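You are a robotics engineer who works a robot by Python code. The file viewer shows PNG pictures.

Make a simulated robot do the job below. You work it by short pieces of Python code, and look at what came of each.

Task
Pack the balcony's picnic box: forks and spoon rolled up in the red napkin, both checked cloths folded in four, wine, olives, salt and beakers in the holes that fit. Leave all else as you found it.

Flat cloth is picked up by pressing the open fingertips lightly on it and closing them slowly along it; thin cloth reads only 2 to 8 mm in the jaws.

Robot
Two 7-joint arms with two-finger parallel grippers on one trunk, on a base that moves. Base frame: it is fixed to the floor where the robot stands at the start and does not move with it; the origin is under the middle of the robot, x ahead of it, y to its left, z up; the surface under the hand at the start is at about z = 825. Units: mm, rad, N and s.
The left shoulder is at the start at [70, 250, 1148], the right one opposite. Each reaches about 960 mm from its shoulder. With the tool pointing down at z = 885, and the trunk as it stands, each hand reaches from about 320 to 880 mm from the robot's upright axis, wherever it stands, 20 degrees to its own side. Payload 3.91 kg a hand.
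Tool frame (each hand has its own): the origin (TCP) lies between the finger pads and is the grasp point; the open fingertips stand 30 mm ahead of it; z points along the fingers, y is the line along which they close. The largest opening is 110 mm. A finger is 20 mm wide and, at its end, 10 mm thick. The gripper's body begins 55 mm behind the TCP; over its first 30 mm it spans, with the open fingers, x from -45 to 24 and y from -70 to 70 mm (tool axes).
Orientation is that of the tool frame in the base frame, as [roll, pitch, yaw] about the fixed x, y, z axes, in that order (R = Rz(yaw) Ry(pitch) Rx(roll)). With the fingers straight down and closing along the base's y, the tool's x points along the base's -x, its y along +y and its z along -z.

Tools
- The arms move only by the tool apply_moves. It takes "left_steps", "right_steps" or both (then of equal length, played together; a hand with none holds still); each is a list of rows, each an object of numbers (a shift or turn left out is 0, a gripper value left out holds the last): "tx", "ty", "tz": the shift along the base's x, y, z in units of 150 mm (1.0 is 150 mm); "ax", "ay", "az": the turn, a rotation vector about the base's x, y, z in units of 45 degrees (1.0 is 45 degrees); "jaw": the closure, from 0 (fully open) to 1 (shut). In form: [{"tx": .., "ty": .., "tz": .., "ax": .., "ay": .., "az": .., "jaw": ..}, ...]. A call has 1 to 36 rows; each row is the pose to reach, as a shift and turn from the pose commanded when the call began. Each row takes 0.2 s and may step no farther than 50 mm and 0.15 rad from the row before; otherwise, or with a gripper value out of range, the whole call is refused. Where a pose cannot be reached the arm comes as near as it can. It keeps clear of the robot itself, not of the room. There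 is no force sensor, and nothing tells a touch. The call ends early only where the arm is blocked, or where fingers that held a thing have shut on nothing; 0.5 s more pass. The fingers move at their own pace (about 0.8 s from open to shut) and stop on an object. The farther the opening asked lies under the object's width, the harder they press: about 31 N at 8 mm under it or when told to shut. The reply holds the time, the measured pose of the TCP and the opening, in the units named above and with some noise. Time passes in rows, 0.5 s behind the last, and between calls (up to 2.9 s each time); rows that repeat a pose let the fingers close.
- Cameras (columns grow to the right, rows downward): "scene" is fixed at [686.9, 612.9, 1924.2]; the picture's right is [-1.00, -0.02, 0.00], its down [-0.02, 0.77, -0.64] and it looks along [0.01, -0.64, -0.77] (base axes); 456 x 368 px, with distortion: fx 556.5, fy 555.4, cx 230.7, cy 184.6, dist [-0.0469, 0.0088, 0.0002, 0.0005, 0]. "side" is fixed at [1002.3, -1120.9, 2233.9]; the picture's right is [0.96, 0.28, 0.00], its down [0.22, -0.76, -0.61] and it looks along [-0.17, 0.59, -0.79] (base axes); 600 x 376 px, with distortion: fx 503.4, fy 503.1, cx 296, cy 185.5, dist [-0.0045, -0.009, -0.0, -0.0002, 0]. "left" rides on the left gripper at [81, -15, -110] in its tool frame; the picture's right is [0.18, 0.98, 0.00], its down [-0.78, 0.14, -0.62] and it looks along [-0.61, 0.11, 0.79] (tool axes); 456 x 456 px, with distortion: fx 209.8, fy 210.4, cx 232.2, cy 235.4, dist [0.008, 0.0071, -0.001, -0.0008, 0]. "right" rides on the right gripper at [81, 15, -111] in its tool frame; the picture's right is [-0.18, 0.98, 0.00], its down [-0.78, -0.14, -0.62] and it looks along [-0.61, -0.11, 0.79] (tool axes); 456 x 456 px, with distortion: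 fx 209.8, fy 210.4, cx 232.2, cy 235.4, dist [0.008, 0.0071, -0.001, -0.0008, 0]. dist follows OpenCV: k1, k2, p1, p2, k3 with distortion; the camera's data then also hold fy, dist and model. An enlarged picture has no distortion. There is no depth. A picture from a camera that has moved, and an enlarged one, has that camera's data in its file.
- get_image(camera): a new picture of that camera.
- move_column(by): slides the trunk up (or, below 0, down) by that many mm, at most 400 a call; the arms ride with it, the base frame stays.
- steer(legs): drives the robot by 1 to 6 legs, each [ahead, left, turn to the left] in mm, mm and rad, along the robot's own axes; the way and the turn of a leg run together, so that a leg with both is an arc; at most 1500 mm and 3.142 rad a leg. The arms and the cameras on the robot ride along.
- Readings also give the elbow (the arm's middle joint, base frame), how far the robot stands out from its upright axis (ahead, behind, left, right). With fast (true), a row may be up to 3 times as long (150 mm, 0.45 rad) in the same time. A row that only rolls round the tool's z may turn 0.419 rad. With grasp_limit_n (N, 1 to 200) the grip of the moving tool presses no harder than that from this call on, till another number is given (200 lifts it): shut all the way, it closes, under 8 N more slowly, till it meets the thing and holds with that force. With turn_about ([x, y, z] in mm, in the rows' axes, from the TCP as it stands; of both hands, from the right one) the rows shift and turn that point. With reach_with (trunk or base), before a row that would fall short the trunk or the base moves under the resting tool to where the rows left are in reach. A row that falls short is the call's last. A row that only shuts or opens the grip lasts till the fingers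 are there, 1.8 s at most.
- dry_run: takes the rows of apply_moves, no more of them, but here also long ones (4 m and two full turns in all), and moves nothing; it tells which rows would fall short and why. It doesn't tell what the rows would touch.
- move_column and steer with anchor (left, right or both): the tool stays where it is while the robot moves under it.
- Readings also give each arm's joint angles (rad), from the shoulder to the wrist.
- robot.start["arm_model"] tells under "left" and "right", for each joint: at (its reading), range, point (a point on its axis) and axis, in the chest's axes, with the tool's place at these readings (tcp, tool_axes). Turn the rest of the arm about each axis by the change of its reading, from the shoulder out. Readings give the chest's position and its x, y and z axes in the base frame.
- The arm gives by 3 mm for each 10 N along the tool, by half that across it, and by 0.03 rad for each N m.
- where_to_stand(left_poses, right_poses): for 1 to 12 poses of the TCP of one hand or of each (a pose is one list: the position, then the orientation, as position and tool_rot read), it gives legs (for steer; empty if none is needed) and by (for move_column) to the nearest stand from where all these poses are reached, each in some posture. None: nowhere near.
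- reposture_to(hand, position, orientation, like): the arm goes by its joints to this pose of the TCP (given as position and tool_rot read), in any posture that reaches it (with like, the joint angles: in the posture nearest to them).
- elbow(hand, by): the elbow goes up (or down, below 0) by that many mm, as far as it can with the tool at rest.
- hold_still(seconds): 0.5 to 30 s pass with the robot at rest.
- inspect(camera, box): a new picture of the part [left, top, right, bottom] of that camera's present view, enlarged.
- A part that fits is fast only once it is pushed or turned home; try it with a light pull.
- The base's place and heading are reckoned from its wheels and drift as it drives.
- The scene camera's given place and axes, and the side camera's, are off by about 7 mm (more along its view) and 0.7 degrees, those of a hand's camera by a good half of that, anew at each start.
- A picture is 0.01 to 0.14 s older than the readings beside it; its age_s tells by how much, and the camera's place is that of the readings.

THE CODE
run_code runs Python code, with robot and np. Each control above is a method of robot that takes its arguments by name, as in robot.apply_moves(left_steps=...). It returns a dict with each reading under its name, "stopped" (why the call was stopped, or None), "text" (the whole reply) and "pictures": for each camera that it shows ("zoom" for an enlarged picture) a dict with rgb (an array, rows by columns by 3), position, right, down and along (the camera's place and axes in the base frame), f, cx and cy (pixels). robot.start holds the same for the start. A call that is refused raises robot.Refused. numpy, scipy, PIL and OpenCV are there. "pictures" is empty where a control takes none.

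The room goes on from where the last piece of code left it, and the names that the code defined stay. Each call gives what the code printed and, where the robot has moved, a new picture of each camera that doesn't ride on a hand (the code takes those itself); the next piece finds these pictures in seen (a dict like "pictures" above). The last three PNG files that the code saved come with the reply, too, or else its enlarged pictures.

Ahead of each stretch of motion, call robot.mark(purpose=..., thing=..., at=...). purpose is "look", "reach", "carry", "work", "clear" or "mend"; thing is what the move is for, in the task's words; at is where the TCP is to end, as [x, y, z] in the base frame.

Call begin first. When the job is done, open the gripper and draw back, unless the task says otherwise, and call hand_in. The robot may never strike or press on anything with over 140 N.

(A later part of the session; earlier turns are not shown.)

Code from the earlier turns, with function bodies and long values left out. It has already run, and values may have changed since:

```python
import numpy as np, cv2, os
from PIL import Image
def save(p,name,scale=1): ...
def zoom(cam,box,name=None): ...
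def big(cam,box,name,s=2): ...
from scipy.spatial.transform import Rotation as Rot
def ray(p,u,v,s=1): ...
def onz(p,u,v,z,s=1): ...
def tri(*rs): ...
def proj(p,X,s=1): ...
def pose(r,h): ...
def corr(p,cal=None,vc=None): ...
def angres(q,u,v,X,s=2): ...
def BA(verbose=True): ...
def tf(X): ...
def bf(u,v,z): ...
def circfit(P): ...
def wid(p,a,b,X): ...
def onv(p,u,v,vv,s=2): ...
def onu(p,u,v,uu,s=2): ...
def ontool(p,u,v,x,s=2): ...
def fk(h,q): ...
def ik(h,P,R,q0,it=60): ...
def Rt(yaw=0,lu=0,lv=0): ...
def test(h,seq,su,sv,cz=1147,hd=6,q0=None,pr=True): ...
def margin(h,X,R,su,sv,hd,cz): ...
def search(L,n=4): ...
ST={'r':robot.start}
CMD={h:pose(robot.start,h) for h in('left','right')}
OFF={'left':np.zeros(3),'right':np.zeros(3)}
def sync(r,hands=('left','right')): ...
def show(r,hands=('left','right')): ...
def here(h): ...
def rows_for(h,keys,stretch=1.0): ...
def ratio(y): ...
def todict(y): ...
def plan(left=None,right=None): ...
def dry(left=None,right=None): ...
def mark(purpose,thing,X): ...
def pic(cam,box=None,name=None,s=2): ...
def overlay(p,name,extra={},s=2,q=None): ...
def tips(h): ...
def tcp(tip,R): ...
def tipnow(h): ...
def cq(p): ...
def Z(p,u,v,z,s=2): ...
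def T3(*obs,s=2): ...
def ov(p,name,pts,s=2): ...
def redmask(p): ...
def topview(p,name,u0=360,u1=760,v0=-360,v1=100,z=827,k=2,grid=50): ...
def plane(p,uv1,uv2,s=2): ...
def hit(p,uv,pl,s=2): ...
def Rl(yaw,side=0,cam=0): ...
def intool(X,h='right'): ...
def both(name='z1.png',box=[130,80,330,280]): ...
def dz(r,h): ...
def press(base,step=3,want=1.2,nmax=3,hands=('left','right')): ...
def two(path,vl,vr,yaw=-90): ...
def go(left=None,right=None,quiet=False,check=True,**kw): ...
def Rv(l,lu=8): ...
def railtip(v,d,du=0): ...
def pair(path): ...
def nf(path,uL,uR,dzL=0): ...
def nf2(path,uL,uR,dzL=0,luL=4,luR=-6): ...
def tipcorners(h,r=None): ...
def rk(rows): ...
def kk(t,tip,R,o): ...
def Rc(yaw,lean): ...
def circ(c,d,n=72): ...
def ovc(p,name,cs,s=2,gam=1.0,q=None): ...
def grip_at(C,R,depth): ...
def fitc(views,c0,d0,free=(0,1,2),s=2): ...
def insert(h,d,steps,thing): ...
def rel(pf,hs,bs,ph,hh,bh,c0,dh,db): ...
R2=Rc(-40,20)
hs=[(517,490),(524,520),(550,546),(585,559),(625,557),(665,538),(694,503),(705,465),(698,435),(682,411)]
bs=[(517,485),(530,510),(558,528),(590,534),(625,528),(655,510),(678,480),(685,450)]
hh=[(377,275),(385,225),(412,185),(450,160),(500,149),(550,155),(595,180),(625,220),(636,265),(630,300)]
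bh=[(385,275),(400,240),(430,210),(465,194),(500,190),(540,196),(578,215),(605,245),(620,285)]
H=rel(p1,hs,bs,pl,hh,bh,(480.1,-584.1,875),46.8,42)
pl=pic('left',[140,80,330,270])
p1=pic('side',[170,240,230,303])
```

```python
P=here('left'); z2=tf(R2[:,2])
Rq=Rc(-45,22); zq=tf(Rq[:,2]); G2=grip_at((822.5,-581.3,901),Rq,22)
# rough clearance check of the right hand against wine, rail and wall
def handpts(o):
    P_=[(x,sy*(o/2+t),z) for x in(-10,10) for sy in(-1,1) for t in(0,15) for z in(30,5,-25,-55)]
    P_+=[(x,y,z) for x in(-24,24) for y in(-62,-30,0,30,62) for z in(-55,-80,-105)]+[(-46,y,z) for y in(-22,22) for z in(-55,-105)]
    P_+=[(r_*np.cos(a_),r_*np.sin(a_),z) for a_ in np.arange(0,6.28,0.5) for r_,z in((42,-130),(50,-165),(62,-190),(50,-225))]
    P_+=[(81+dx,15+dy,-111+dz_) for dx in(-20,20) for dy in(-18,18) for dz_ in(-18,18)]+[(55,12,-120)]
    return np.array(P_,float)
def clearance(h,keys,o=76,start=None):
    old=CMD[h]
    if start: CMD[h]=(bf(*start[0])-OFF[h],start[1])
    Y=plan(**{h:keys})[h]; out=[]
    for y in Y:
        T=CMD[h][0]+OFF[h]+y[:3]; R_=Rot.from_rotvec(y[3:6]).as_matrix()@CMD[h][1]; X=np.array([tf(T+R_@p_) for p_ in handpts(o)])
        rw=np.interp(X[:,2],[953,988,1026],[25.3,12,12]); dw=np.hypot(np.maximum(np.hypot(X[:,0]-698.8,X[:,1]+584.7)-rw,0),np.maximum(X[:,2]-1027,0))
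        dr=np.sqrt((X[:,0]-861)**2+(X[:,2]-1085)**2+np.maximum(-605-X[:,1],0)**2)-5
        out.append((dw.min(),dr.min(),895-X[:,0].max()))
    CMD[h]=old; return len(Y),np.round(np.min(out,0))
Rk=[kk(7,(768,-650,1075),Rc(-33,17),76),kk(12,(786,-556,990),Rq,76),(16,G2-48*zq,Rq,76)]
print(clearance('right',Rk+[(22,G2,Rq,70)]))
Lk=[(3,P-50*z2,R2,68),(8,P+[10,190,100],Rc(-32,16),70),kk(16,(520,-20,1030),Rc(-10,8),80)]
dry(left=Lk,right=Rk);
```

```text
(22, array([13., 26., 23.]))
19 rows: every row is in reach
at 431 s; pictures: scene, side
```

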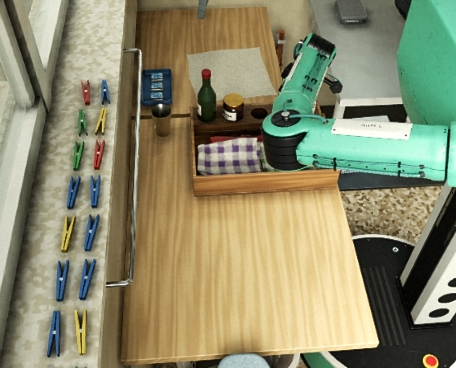

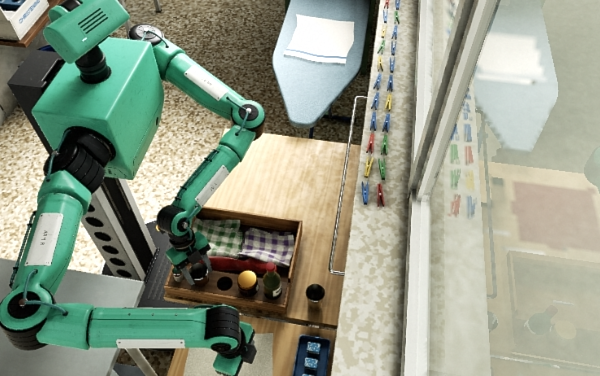

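```python
best=[]
for yaw in(-25,-30,-35,-45):
  for lean in(16,19,22):
    for du in(0,8):
      for dv in(0,20):
        Rq=Rc(yaw,lean); zq=tf(Rq[:,2]); G2=grip_at((822.5,-581.3,901),Rq,22)
        Rk=[kk(7,(775+du,-650,1080),Rc(yaw+8,lean-3),72),(12,G2-112*zq+[du,dv,0],Rq,72),(16,G2-48*zq,Rq,72)]
        n,c=clearance('right',Rk+[(22,G2,Rq,70)],o=72); best.append((min(c[:2]),yaw,lean,du,dv,c))
for b_ in sorted(best,key=lambda x:-x[0])[:6]: print(b_)
```

```text
(np.float64(28.0), -25, 16, 0, 0, array([36., 28., 37.]))
(np.float64(28.0), -25, 16, 0, 20, array([31., 28., 37.]))
(np.float64(28.0), -25, 19, 0, 0, array([28., 36., 36.]))
(np.float64(28.0), -25, 19, 8, 0, array([28., 29., 36.]))
(np.float64(28.0), -25, 19, 8, 20, array([28., 29., 36.]))
(np.float64(26.0), -30, 16, 0, 0, array([31., 26., 33.]))
at 431 s; pictures: none, as the robot has not moved
```

```python
Rq=Rc(-25,18); zq=tf(Rq[:,2]); G2=grip_at((822.5,-581.3,901),Rq,22)
Rk=[kk(7,(777,-650,1080),Rc(-18,15),72),(12,G2-112*zq+[2,5,0],Rq,72),(16,G2-48*zq,Rq,72)]
print(clearance('right',Rk+[(22,G2,Rq,70)],o=72))
mark('clear','beaker',P-50*z2)
r=go(left=[(1,P+[0,0,1],None,67)])
mark('reach','beaker',G2-48*zq)
r=go(left=Lk,right=Rk)
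pr=pic('right',[130,90,330,290]); ovc(pr,'a.png',[((822.5,-581.3,903.5),55.5),((822.5,-581.3,826),42),((698.8,-584.7,1027),24)],gam=0.8)
p2=pic('scene',[110,20,340,210],'b.png',s=2)
```

```text
(22, array([30., 32., 36.]))
1 rows
left at [ 480.1 -582.2  932.1] meas-cmd [ 0.4 -0.1 -0.9] rot err 0.006 open 66.9 q [1.311, -0.363, -1.801, 1.559, 0.981, -1.337, 1.335]
19 rows
left at [ 517.2  -20.  1059.3] meas-cmd [ 1.3 -0.8 -0.4] rot err 0.003 open 79.0 q [1.494, 1.199, -1.557, 2.482, 1.379, -1.492, 1.119]
right at [ 807.  -573.6  954.4] meas-cmd [0.2 0.4 0.1] rot err 0.001 open 73.6 q [1.712, 0.714, -2.121, 1.587, -1.81, 1.038, -1.723]
at 437 s; pictures: scene, side, a.png, b.png
```

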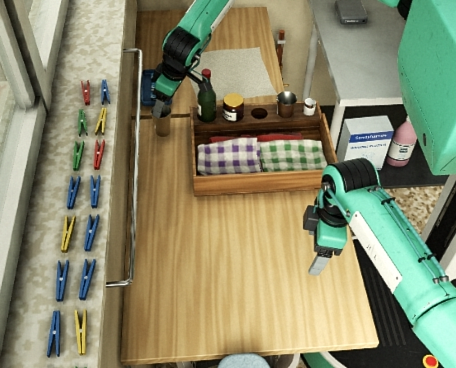

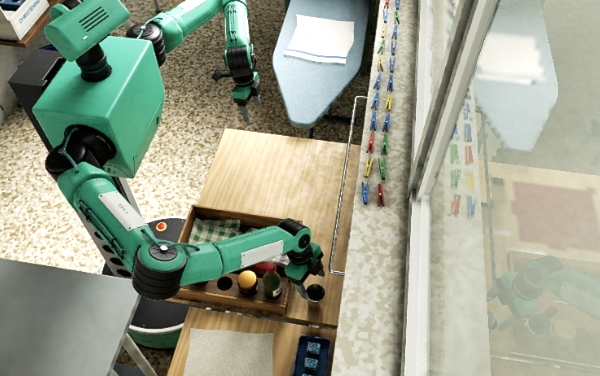

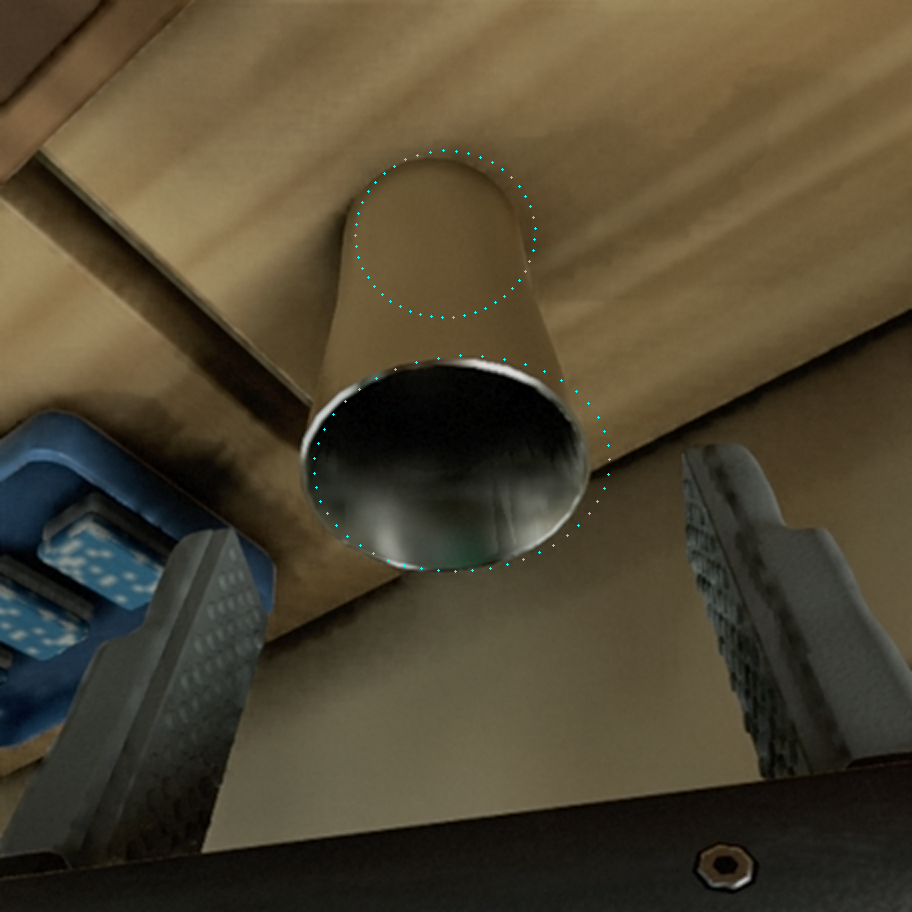

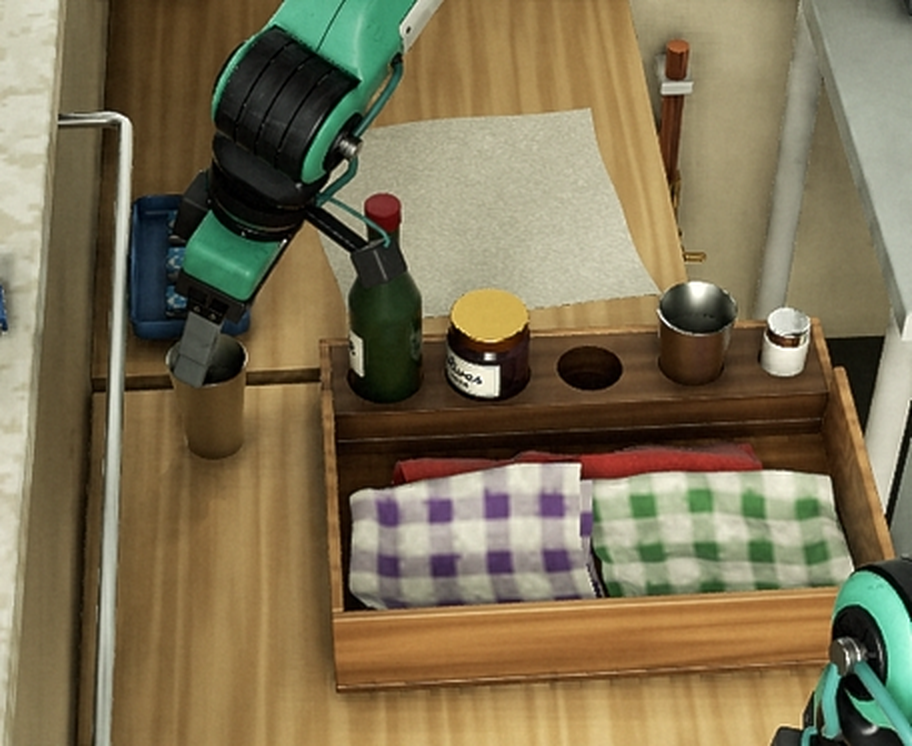

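```python
c,e=fitc([(pr,[(301,465),(320,410),(380,370),(445,357),(520,370),(575,415),(591,470),(565,530),(500,565),(440,571),(370,555),(320,515)])],(822,-582,903.5),55,(0,1,3)); print(c,e)
G2=grip_at((c[0],c[1],901),Rq,22)
R3=Rc(-12,18); X3=grip_at((553.1+(c[0]-822.5),-584.6+(c[1]+581.3),924.5),R3,22)
Ck=[(3,G2+[-6,8,38],Rq,0),(7,G2+[-42,72,108],Rq,0),(12,G2+[-170,95,122],Rc(-20,18),0),(16,X3+[8,48,92],Rc(-14,18),0),(19,X3+[0,6,66],R3,0),(22,X3+[0,0,37],R3,0)]
print(clearance('right',Ck,o=54,start=(G2,Rq)))
mark('reach','beaker',G2)
r=go(right=[(6,G2,Rq,67)])
r=go(right=[(1,None,None,0)],grasp_limit_n=16)
assert 50<r['right_opening']<58
Y=plan(right=Ck)['right']
for y in Y[::2]:
    b_=here('right')+tf(y[:3])+8*zq-[0,0,75]; print(np.round(b_),round(np.hypot(b_[0]-698.8,b_[1]+584.7)-53),round(np.hypot(b_[0]-626,b_[1]+585)-55))
```

```text
[ 821.1 -583.4  903.5   55. ] 0.53
(22, array([28., 29., 43.]))
6 rows
right at [ 819.8 -582.4  908.1] meas-cmd [ 0.9  0.  -0.5] rot err 0.003 open 67.5 q [1.625, 0.681, -2.124, 1.487, -1.833, 0.972, -1.749]
1 rows
right at [ 819.8 -582.9  908.2] meas-cmd [ 0.9 -0.5 -0.4] rot err 0.002 open 53.8 q [1.625, 0.682, -2.124, 1.487, -1.836, 0.972, -1.747]
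[ 820. -582.  835.] 68 139
[ 815. -575.  864.] 64 134
[ 803. -544.  904.] 59 127
[ 779. -511.  934.] 56 115
[ 735. -501.  942.] 38 83
[ 677. -492.  947.] 43 51
[ 624. -492.  948.] 66 38
[ 572. -523.  944.] 88 28
[ 556. -556.  936.] 93 21
[ 552. -581.  916.] 94 20
[ 551. -586.  893.] 94 20
at 439 s; pictures: scene, side
```

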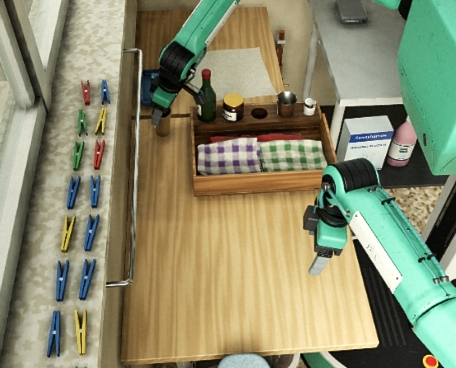

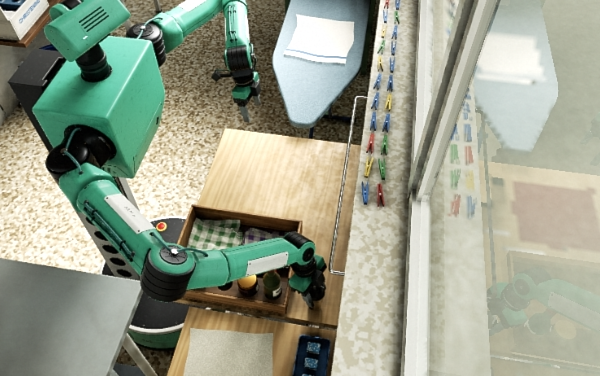

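```python
mark('carry','beaker',X3+[0,0,37])
r=go(right=Ck)
pr=pic('right',[120,80,310,270]); ovc(pr,'a.png',[],gam=0.6)
p2=pic('scene',[225,75,295,135]); ovc(p2,'b.png',[],gam=0.6)
p1=pic('side',[195,245,255,308]); ovc(p1,'c.png',[],gam=0.6);
```

```text
22 rows
right at [ 549.6 -586.7  968.9] meas-cmd [ 0.2 -0.4 -0.2] rot err 0.005 open 53.8 q [1.752, 1.197, -2.175, 2.398, -2.189, 1.206, -1.588]
at 444 s; pictures: scene, side, a.png, b.png, c.png
```

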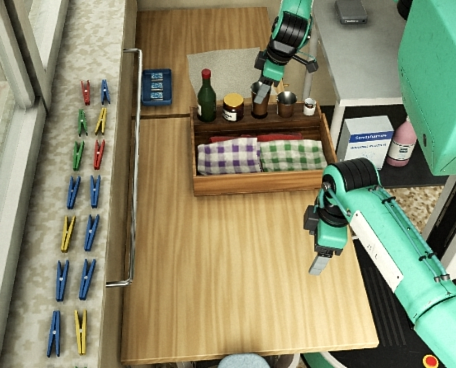

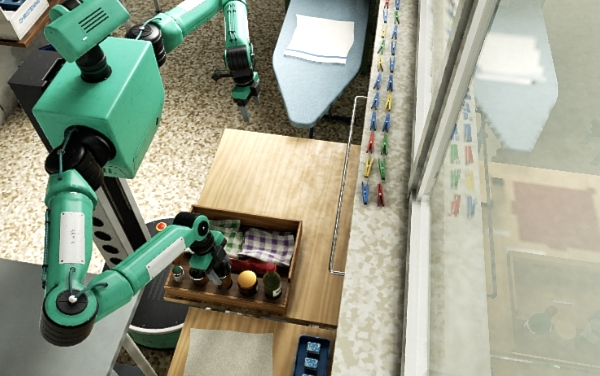

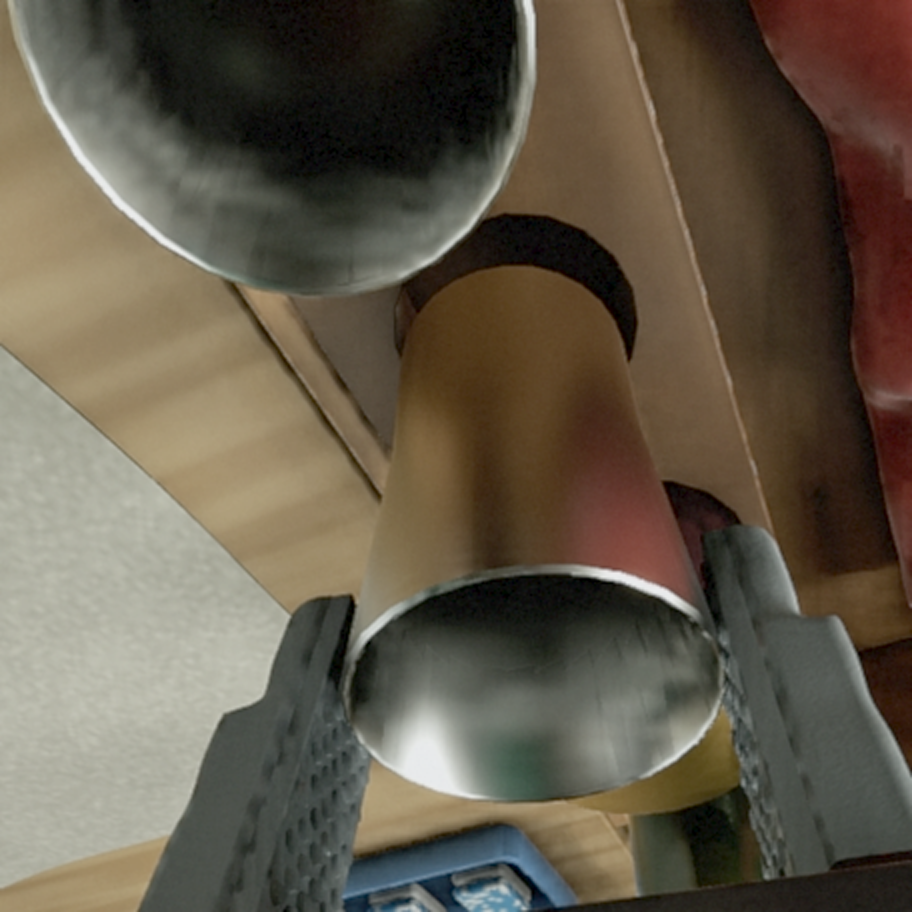

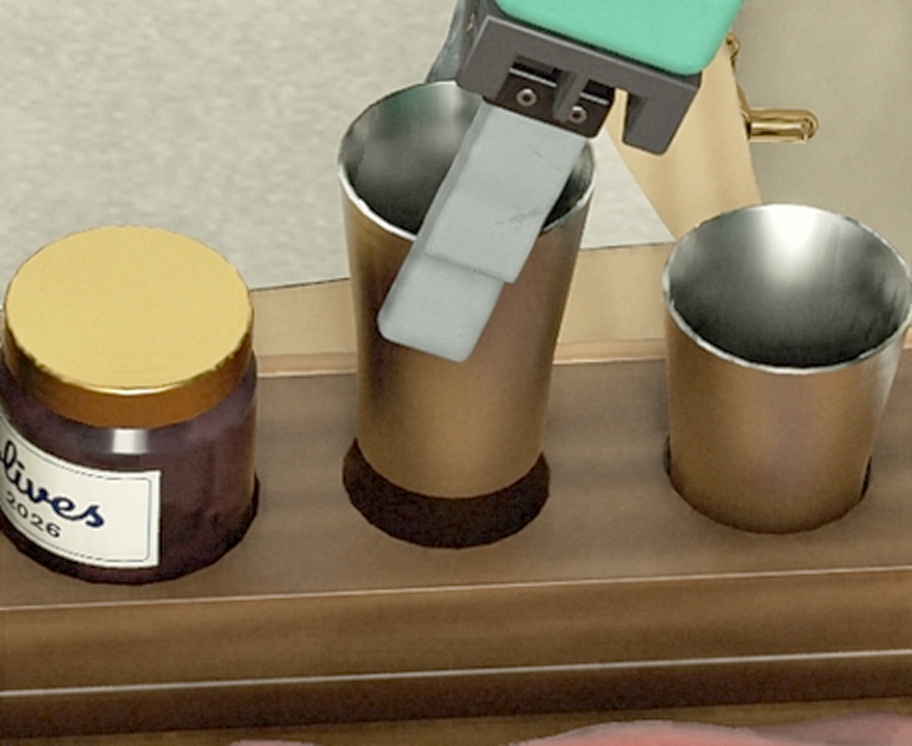

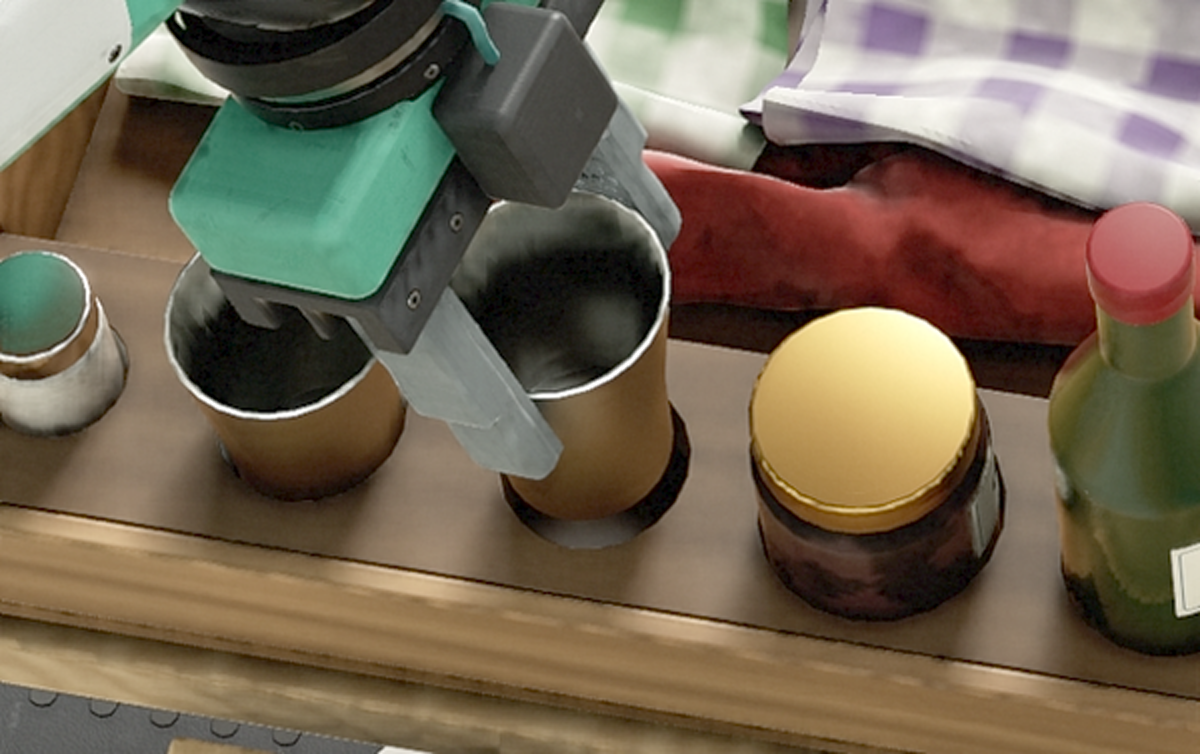

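```python
print(here('right'))
```

```text
[ 549.3 -586.2  969.1]
at 444 s; pictures: none, as the robot has not moved
```

```python
sh=[(343,478),(356,512),(395,539),(445,547),(495,540),(535,515),(550,482)]
sb=[(358,445),(378,478),(415,495),(450,499),(490,493),(525,474),(542,448)]
ih=[(501,478),(512,515),(545,541),(585,549),(625,542),(662,515),(686,478),(690,445)]
ib=[(507,478),(525,503),(555,517),(585,520),(620,512),(650,492),(670,460)]
print(fitc([(p1,ih),(p2,sh)],(553,-584.6,875),46.7,free=(0,1,2,3)))
print(fitc([(p1,ib),(p2,sb)],(553,-584.6,885),42,free=(0,1,2,3)))
for p,a,b in ((p1,ih,ib),(p2,sh,sb)):
    print(fitc([(p,a)],(553,-584.6,875),46.7,free=(0,1,3)), fitc([(p,b)],(553,-584.6,886),42,free=(0,1,3)))
```

```text
(array([ 553. , -584.9,  874.7,   46.9]), 0.31)
(array([ 552.9, -585.5,  886.6,   42.2]), 0.28)
(array([ 552.9, -584.9,  875. ,   47.1]), 0.29) (array([ 552.4, -584.8,  886. ,   43. ]), 0.12)
(array([ 553.2, -584.5,  875. ,   46.8]), 0.28) (array([ 553., -586.,  886.,   42.]), 0.31)
at 444 s; pictures: none, as the robot has not moved
```

```python
r=insert('right',(0.1,0.6),(18,34,37),'beaker')
print(r['right_gripper_opening'] if 'right_gripper_opening' in r else r['text'])
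```

```text
18 give 0.6 [ 0.3 -0.8  0.4]
34 give 0.3 [ 0.8 -1.   0.1]
37 give 0.2 [ 0.4 -0.9 -0. ]
clock: 447.1
left_position: [515.9, 36.7, 1060.2]
left_tool_rot: [-3.14, 0.141, 3.074]
left_opening: 79.0
left_joint angles: [1.531, 1.199, -1.595, 2.48, 1.384, -1.48, 1.119]
left_elbow: [327.1, 372.9, 1261.0]
right_position: [610.4, -525.6, 936.2]
right_tool_rot: [3.141, 0.309, 3.037]
right_opening: 53.8
right_joint angles: [1.595, 1.178, -2.128, 2.353, -2.295, 1.176, -1.56]
right_elbow: [457.0, -848.8, 1260.9]
right joints allow a turn about the tool's z of: [4.712, -1.571]
trunk travel left (down, up): [-702.0, 238.0]
robot x, y, heading: [158.9, -263.1, 0.101]
stands out: [450.0, 290.0, 680.0, 690.0]
chest position: [160.1, -262.6, 1267.4]
chest axes: [[0.9948, 0.1015, -0.0028], [-0.1015, 0.9948, 0.0], [0.0028, 0.0003, 1.0]]
at 447 s; pictures: scene, side
```

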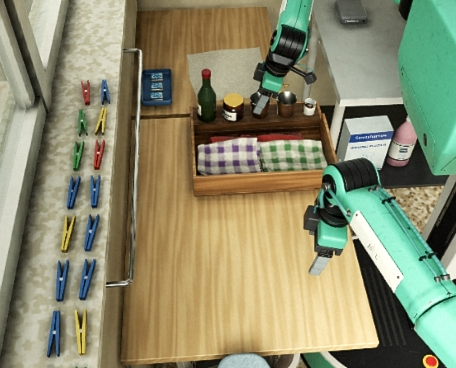

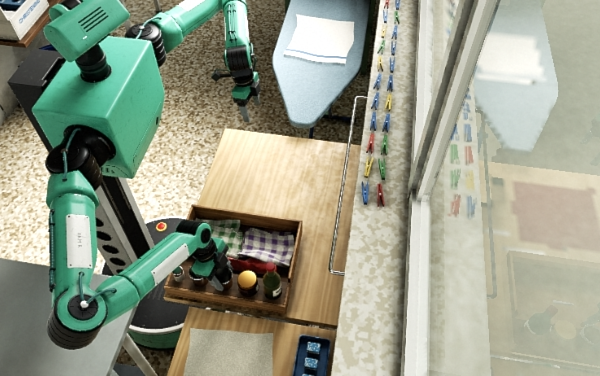

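```python
P0=here('right'); base=dz(ST['r'],'right')
r=go(right=[(1,P0-[0,0,2.5],None,0)],quiet=True); print('give',dz(r,'right')-base, here('right'))
P0=here('right')
ax=R3[:,2]; print(ax)
axt=tf(bf(0,0,0)+ax)-tf(bf(0,0,0)); print(axt)
p=pic('side',[170,240,250,300],'a.png',1)
p=pic('scene',[225,65,325,140],'b.png',1)
```

```text
give 1.599999999999909 [ 549.4 -585.6  929.6]
[ 0.3 -0.  -1. ]
[ 0.3 -0.1 -1. ]
at 448 s; pictures: scene, side, a.png, b.png
```

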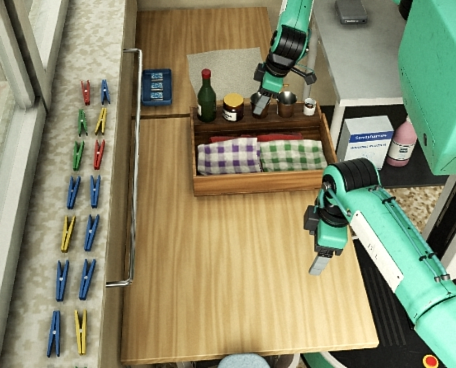

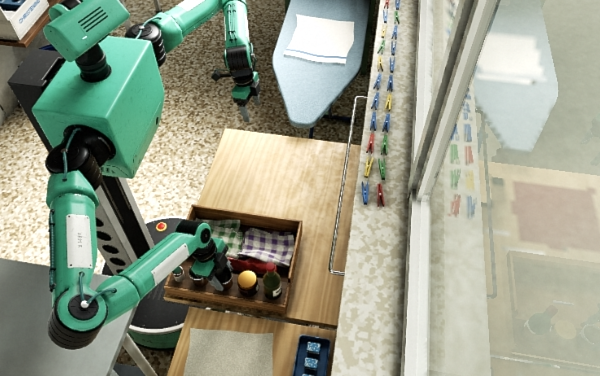

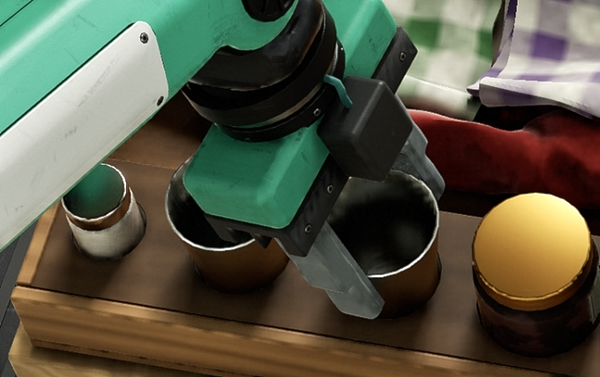

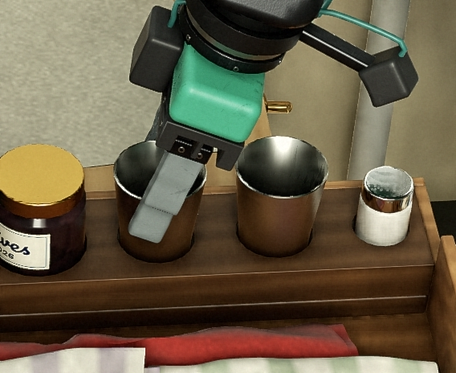

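```python
P0=here('right'); A=axt/np.linalg.norm(axt)
keys=[(3,P0-45*A,None,None),(5,P0-75*A+[0,-20,10],None,None),(11,np.array([560,-760,1070.]),None,None)]
print(clearance('right',keys,68))
print(dry(right=keys))
```

```text
(11, array([105., 290., 304.]))
11 rows: every row is in reach
{'stopped': None, 'text': 'every row is in reach', 'every row is in reach': '', 'pictures': {}}
at 448 s; pictures: scene, side
```

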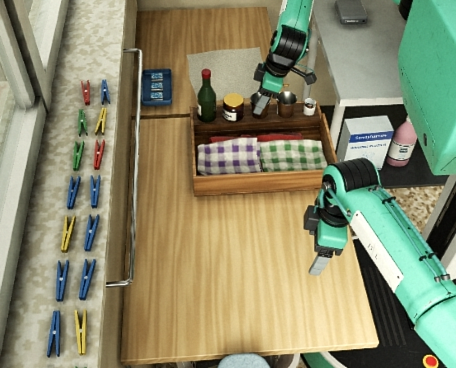

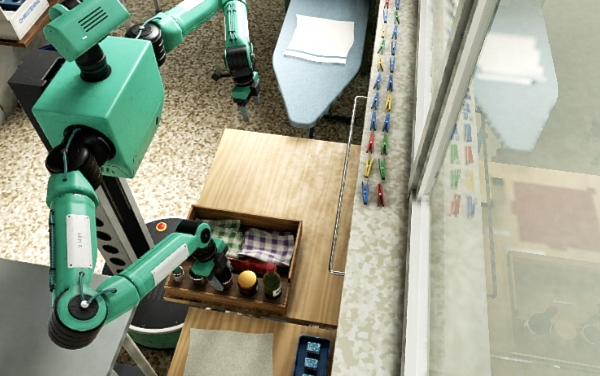

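```python
mark('clear','beaker',(560,-760,1070))
r=go(right=[(1,None,None,68)],quiet=True); print(r['right_opening'])
keys=[(3,P0-45*A,None,None),(5,P0-75*A+[0,-20,10],None,None),(11,np.array([560,-760,1070.]),None,90)]
r=go(right=keys)
p1=pic('side',[150,190,330,325],'a.png',2)
p2=pic('scene',[175,50,350,205],'b.png',2)
```

```text
67.5
11 rows
right at [ 560.5 -760.3 1069.6] meas-cmd [ 0.5 -0.3 -0.4] rot err 0.002 open 90.6 q [1.951, 1.67, -1.962, 2.229, -1.829, 1.361, -2.346]
at 452 s; pictures: scene, side, a.png, b.png
```

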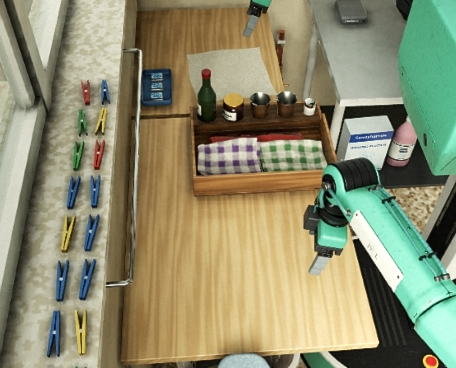

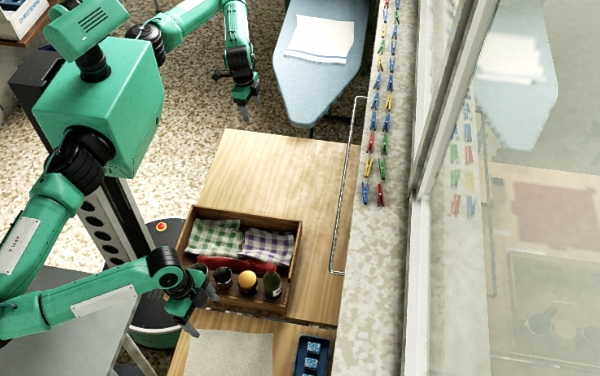

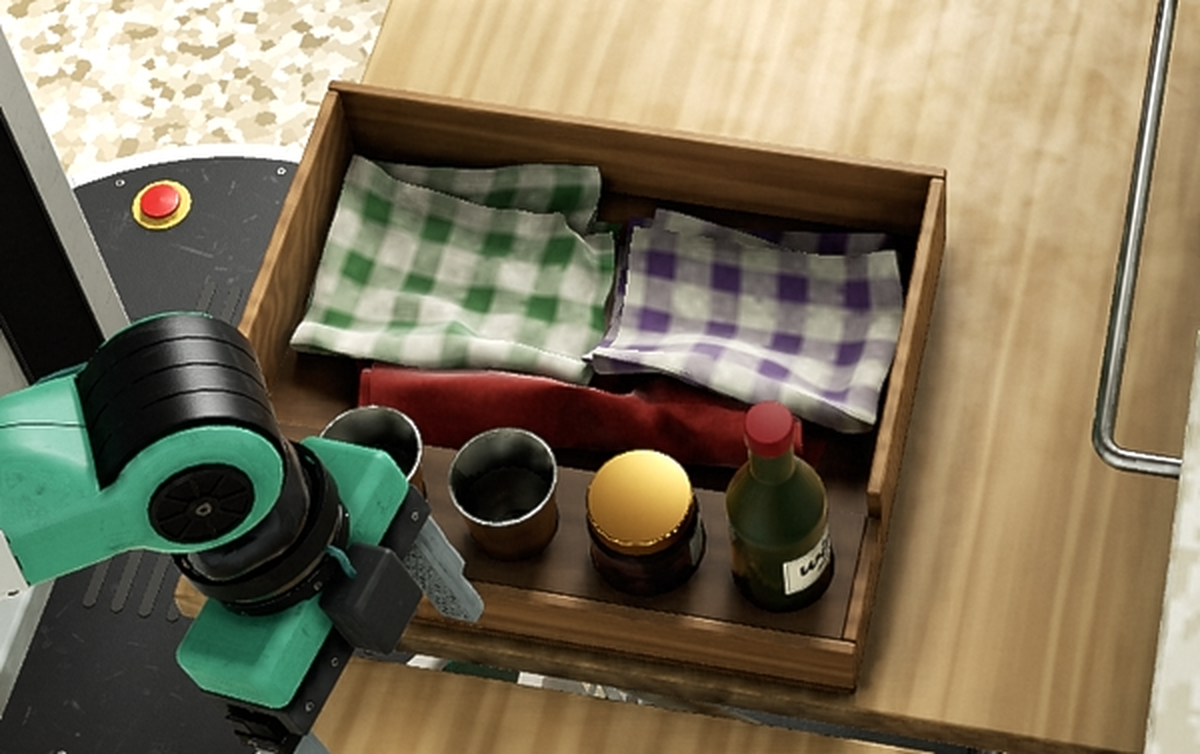

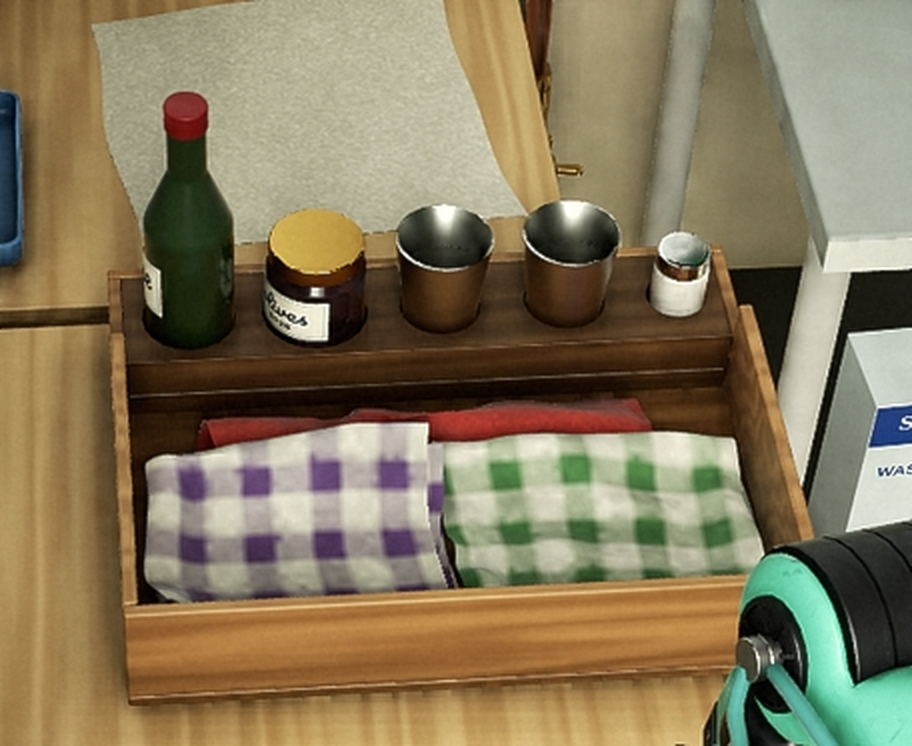

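```python
s0=robot.start['pictures']
for cam,nm in(('scene','a.png'),('side','b.png')):
    a=s0[cam]['rgb']; b=robot.get_image(camera=cam)['pictures'][cam]['rgb']
    im=np.concatenate([a,b],1 if cam=='scene' else 0)
    Image.fromarray(cv2.resize(im,None,fx=1.8,fy=1.8,interpolation=cv2.INTER_CUBIC)).save(nm)
p=pic('right',None,'c.png',2)
```

```text
at 452 s; pictures: a.png, b.png, c.png
```

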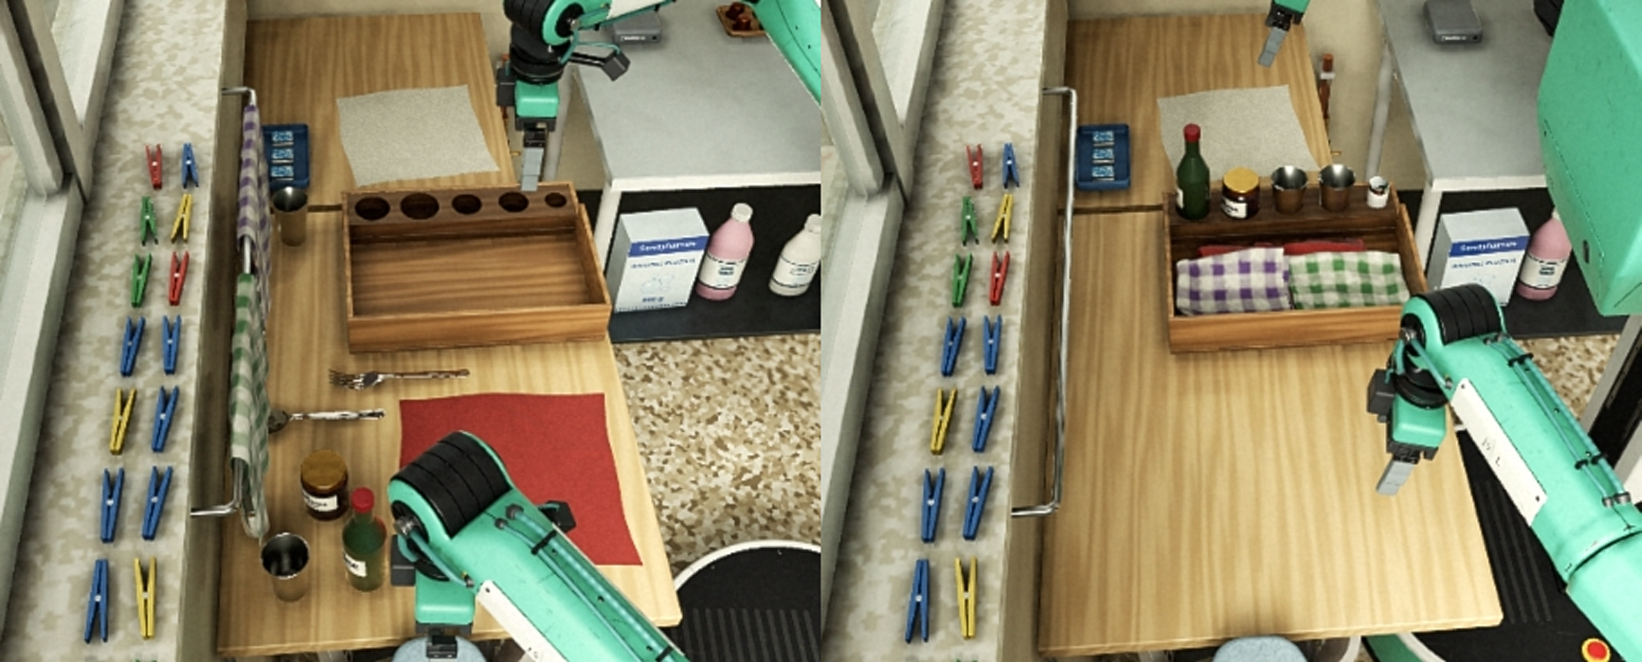

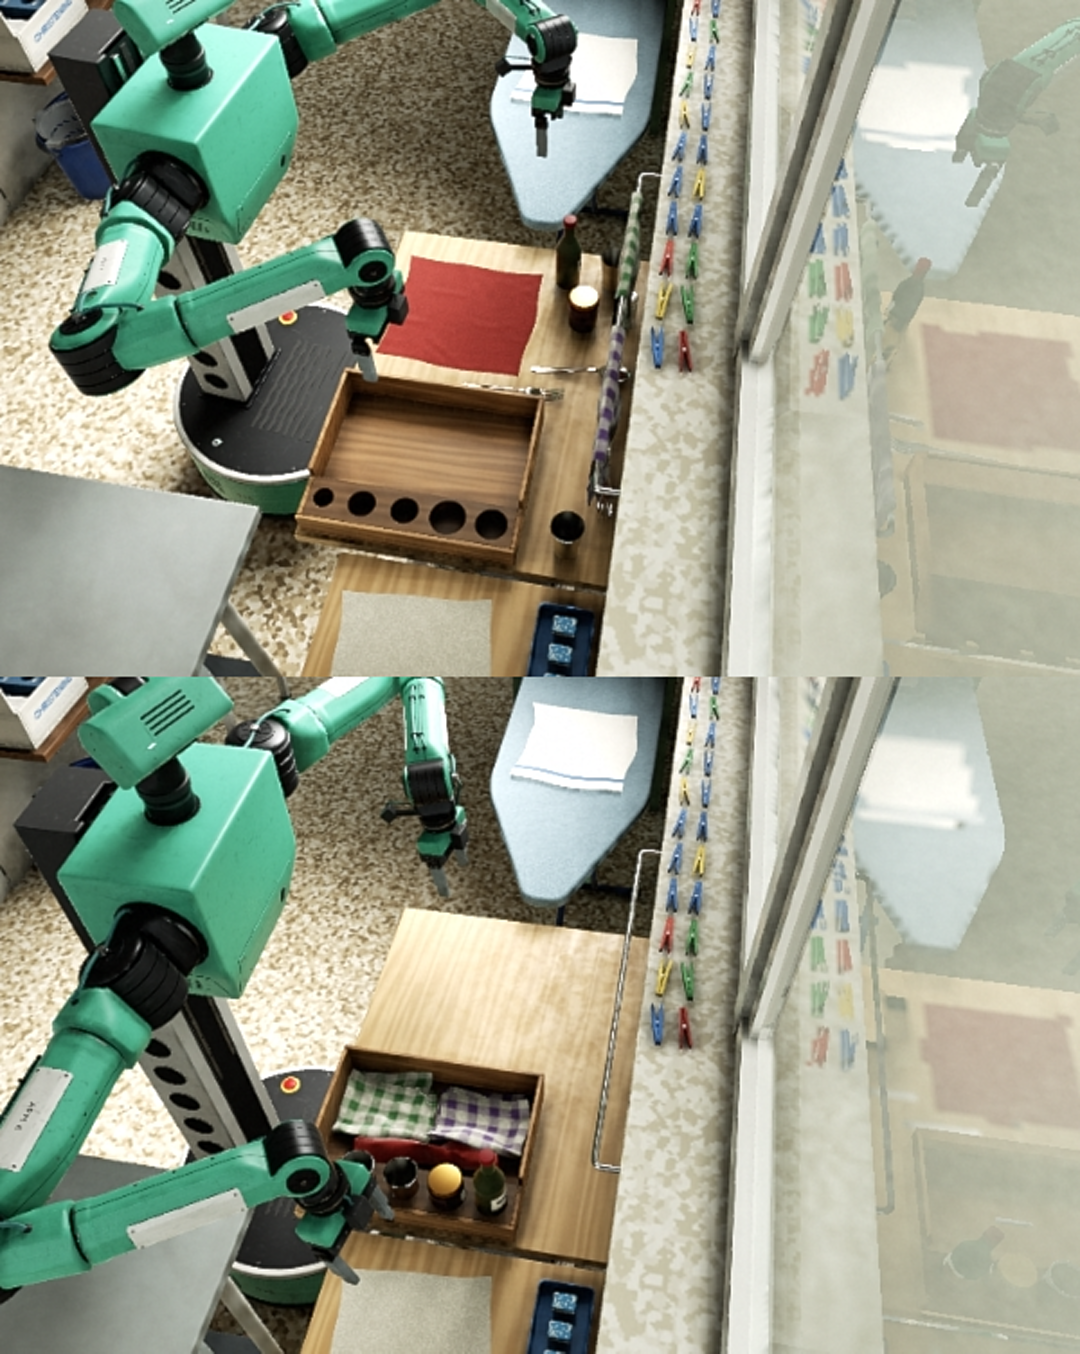

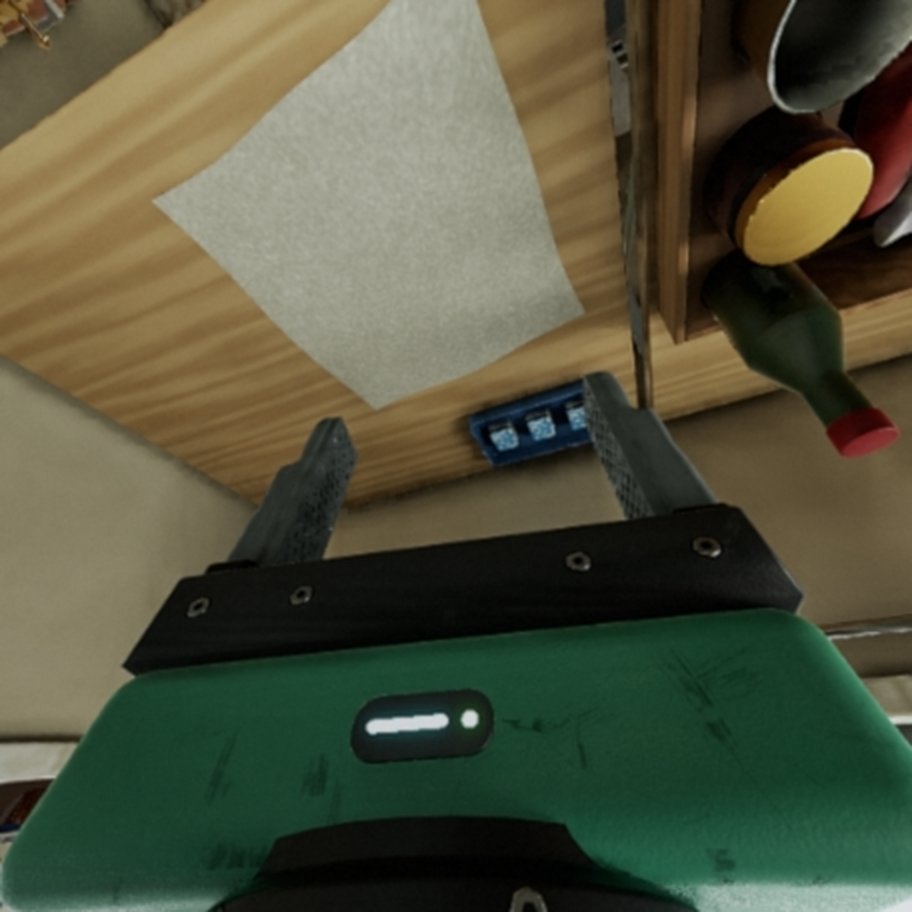

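Request:
hand_in()

```text
Handed in.
```

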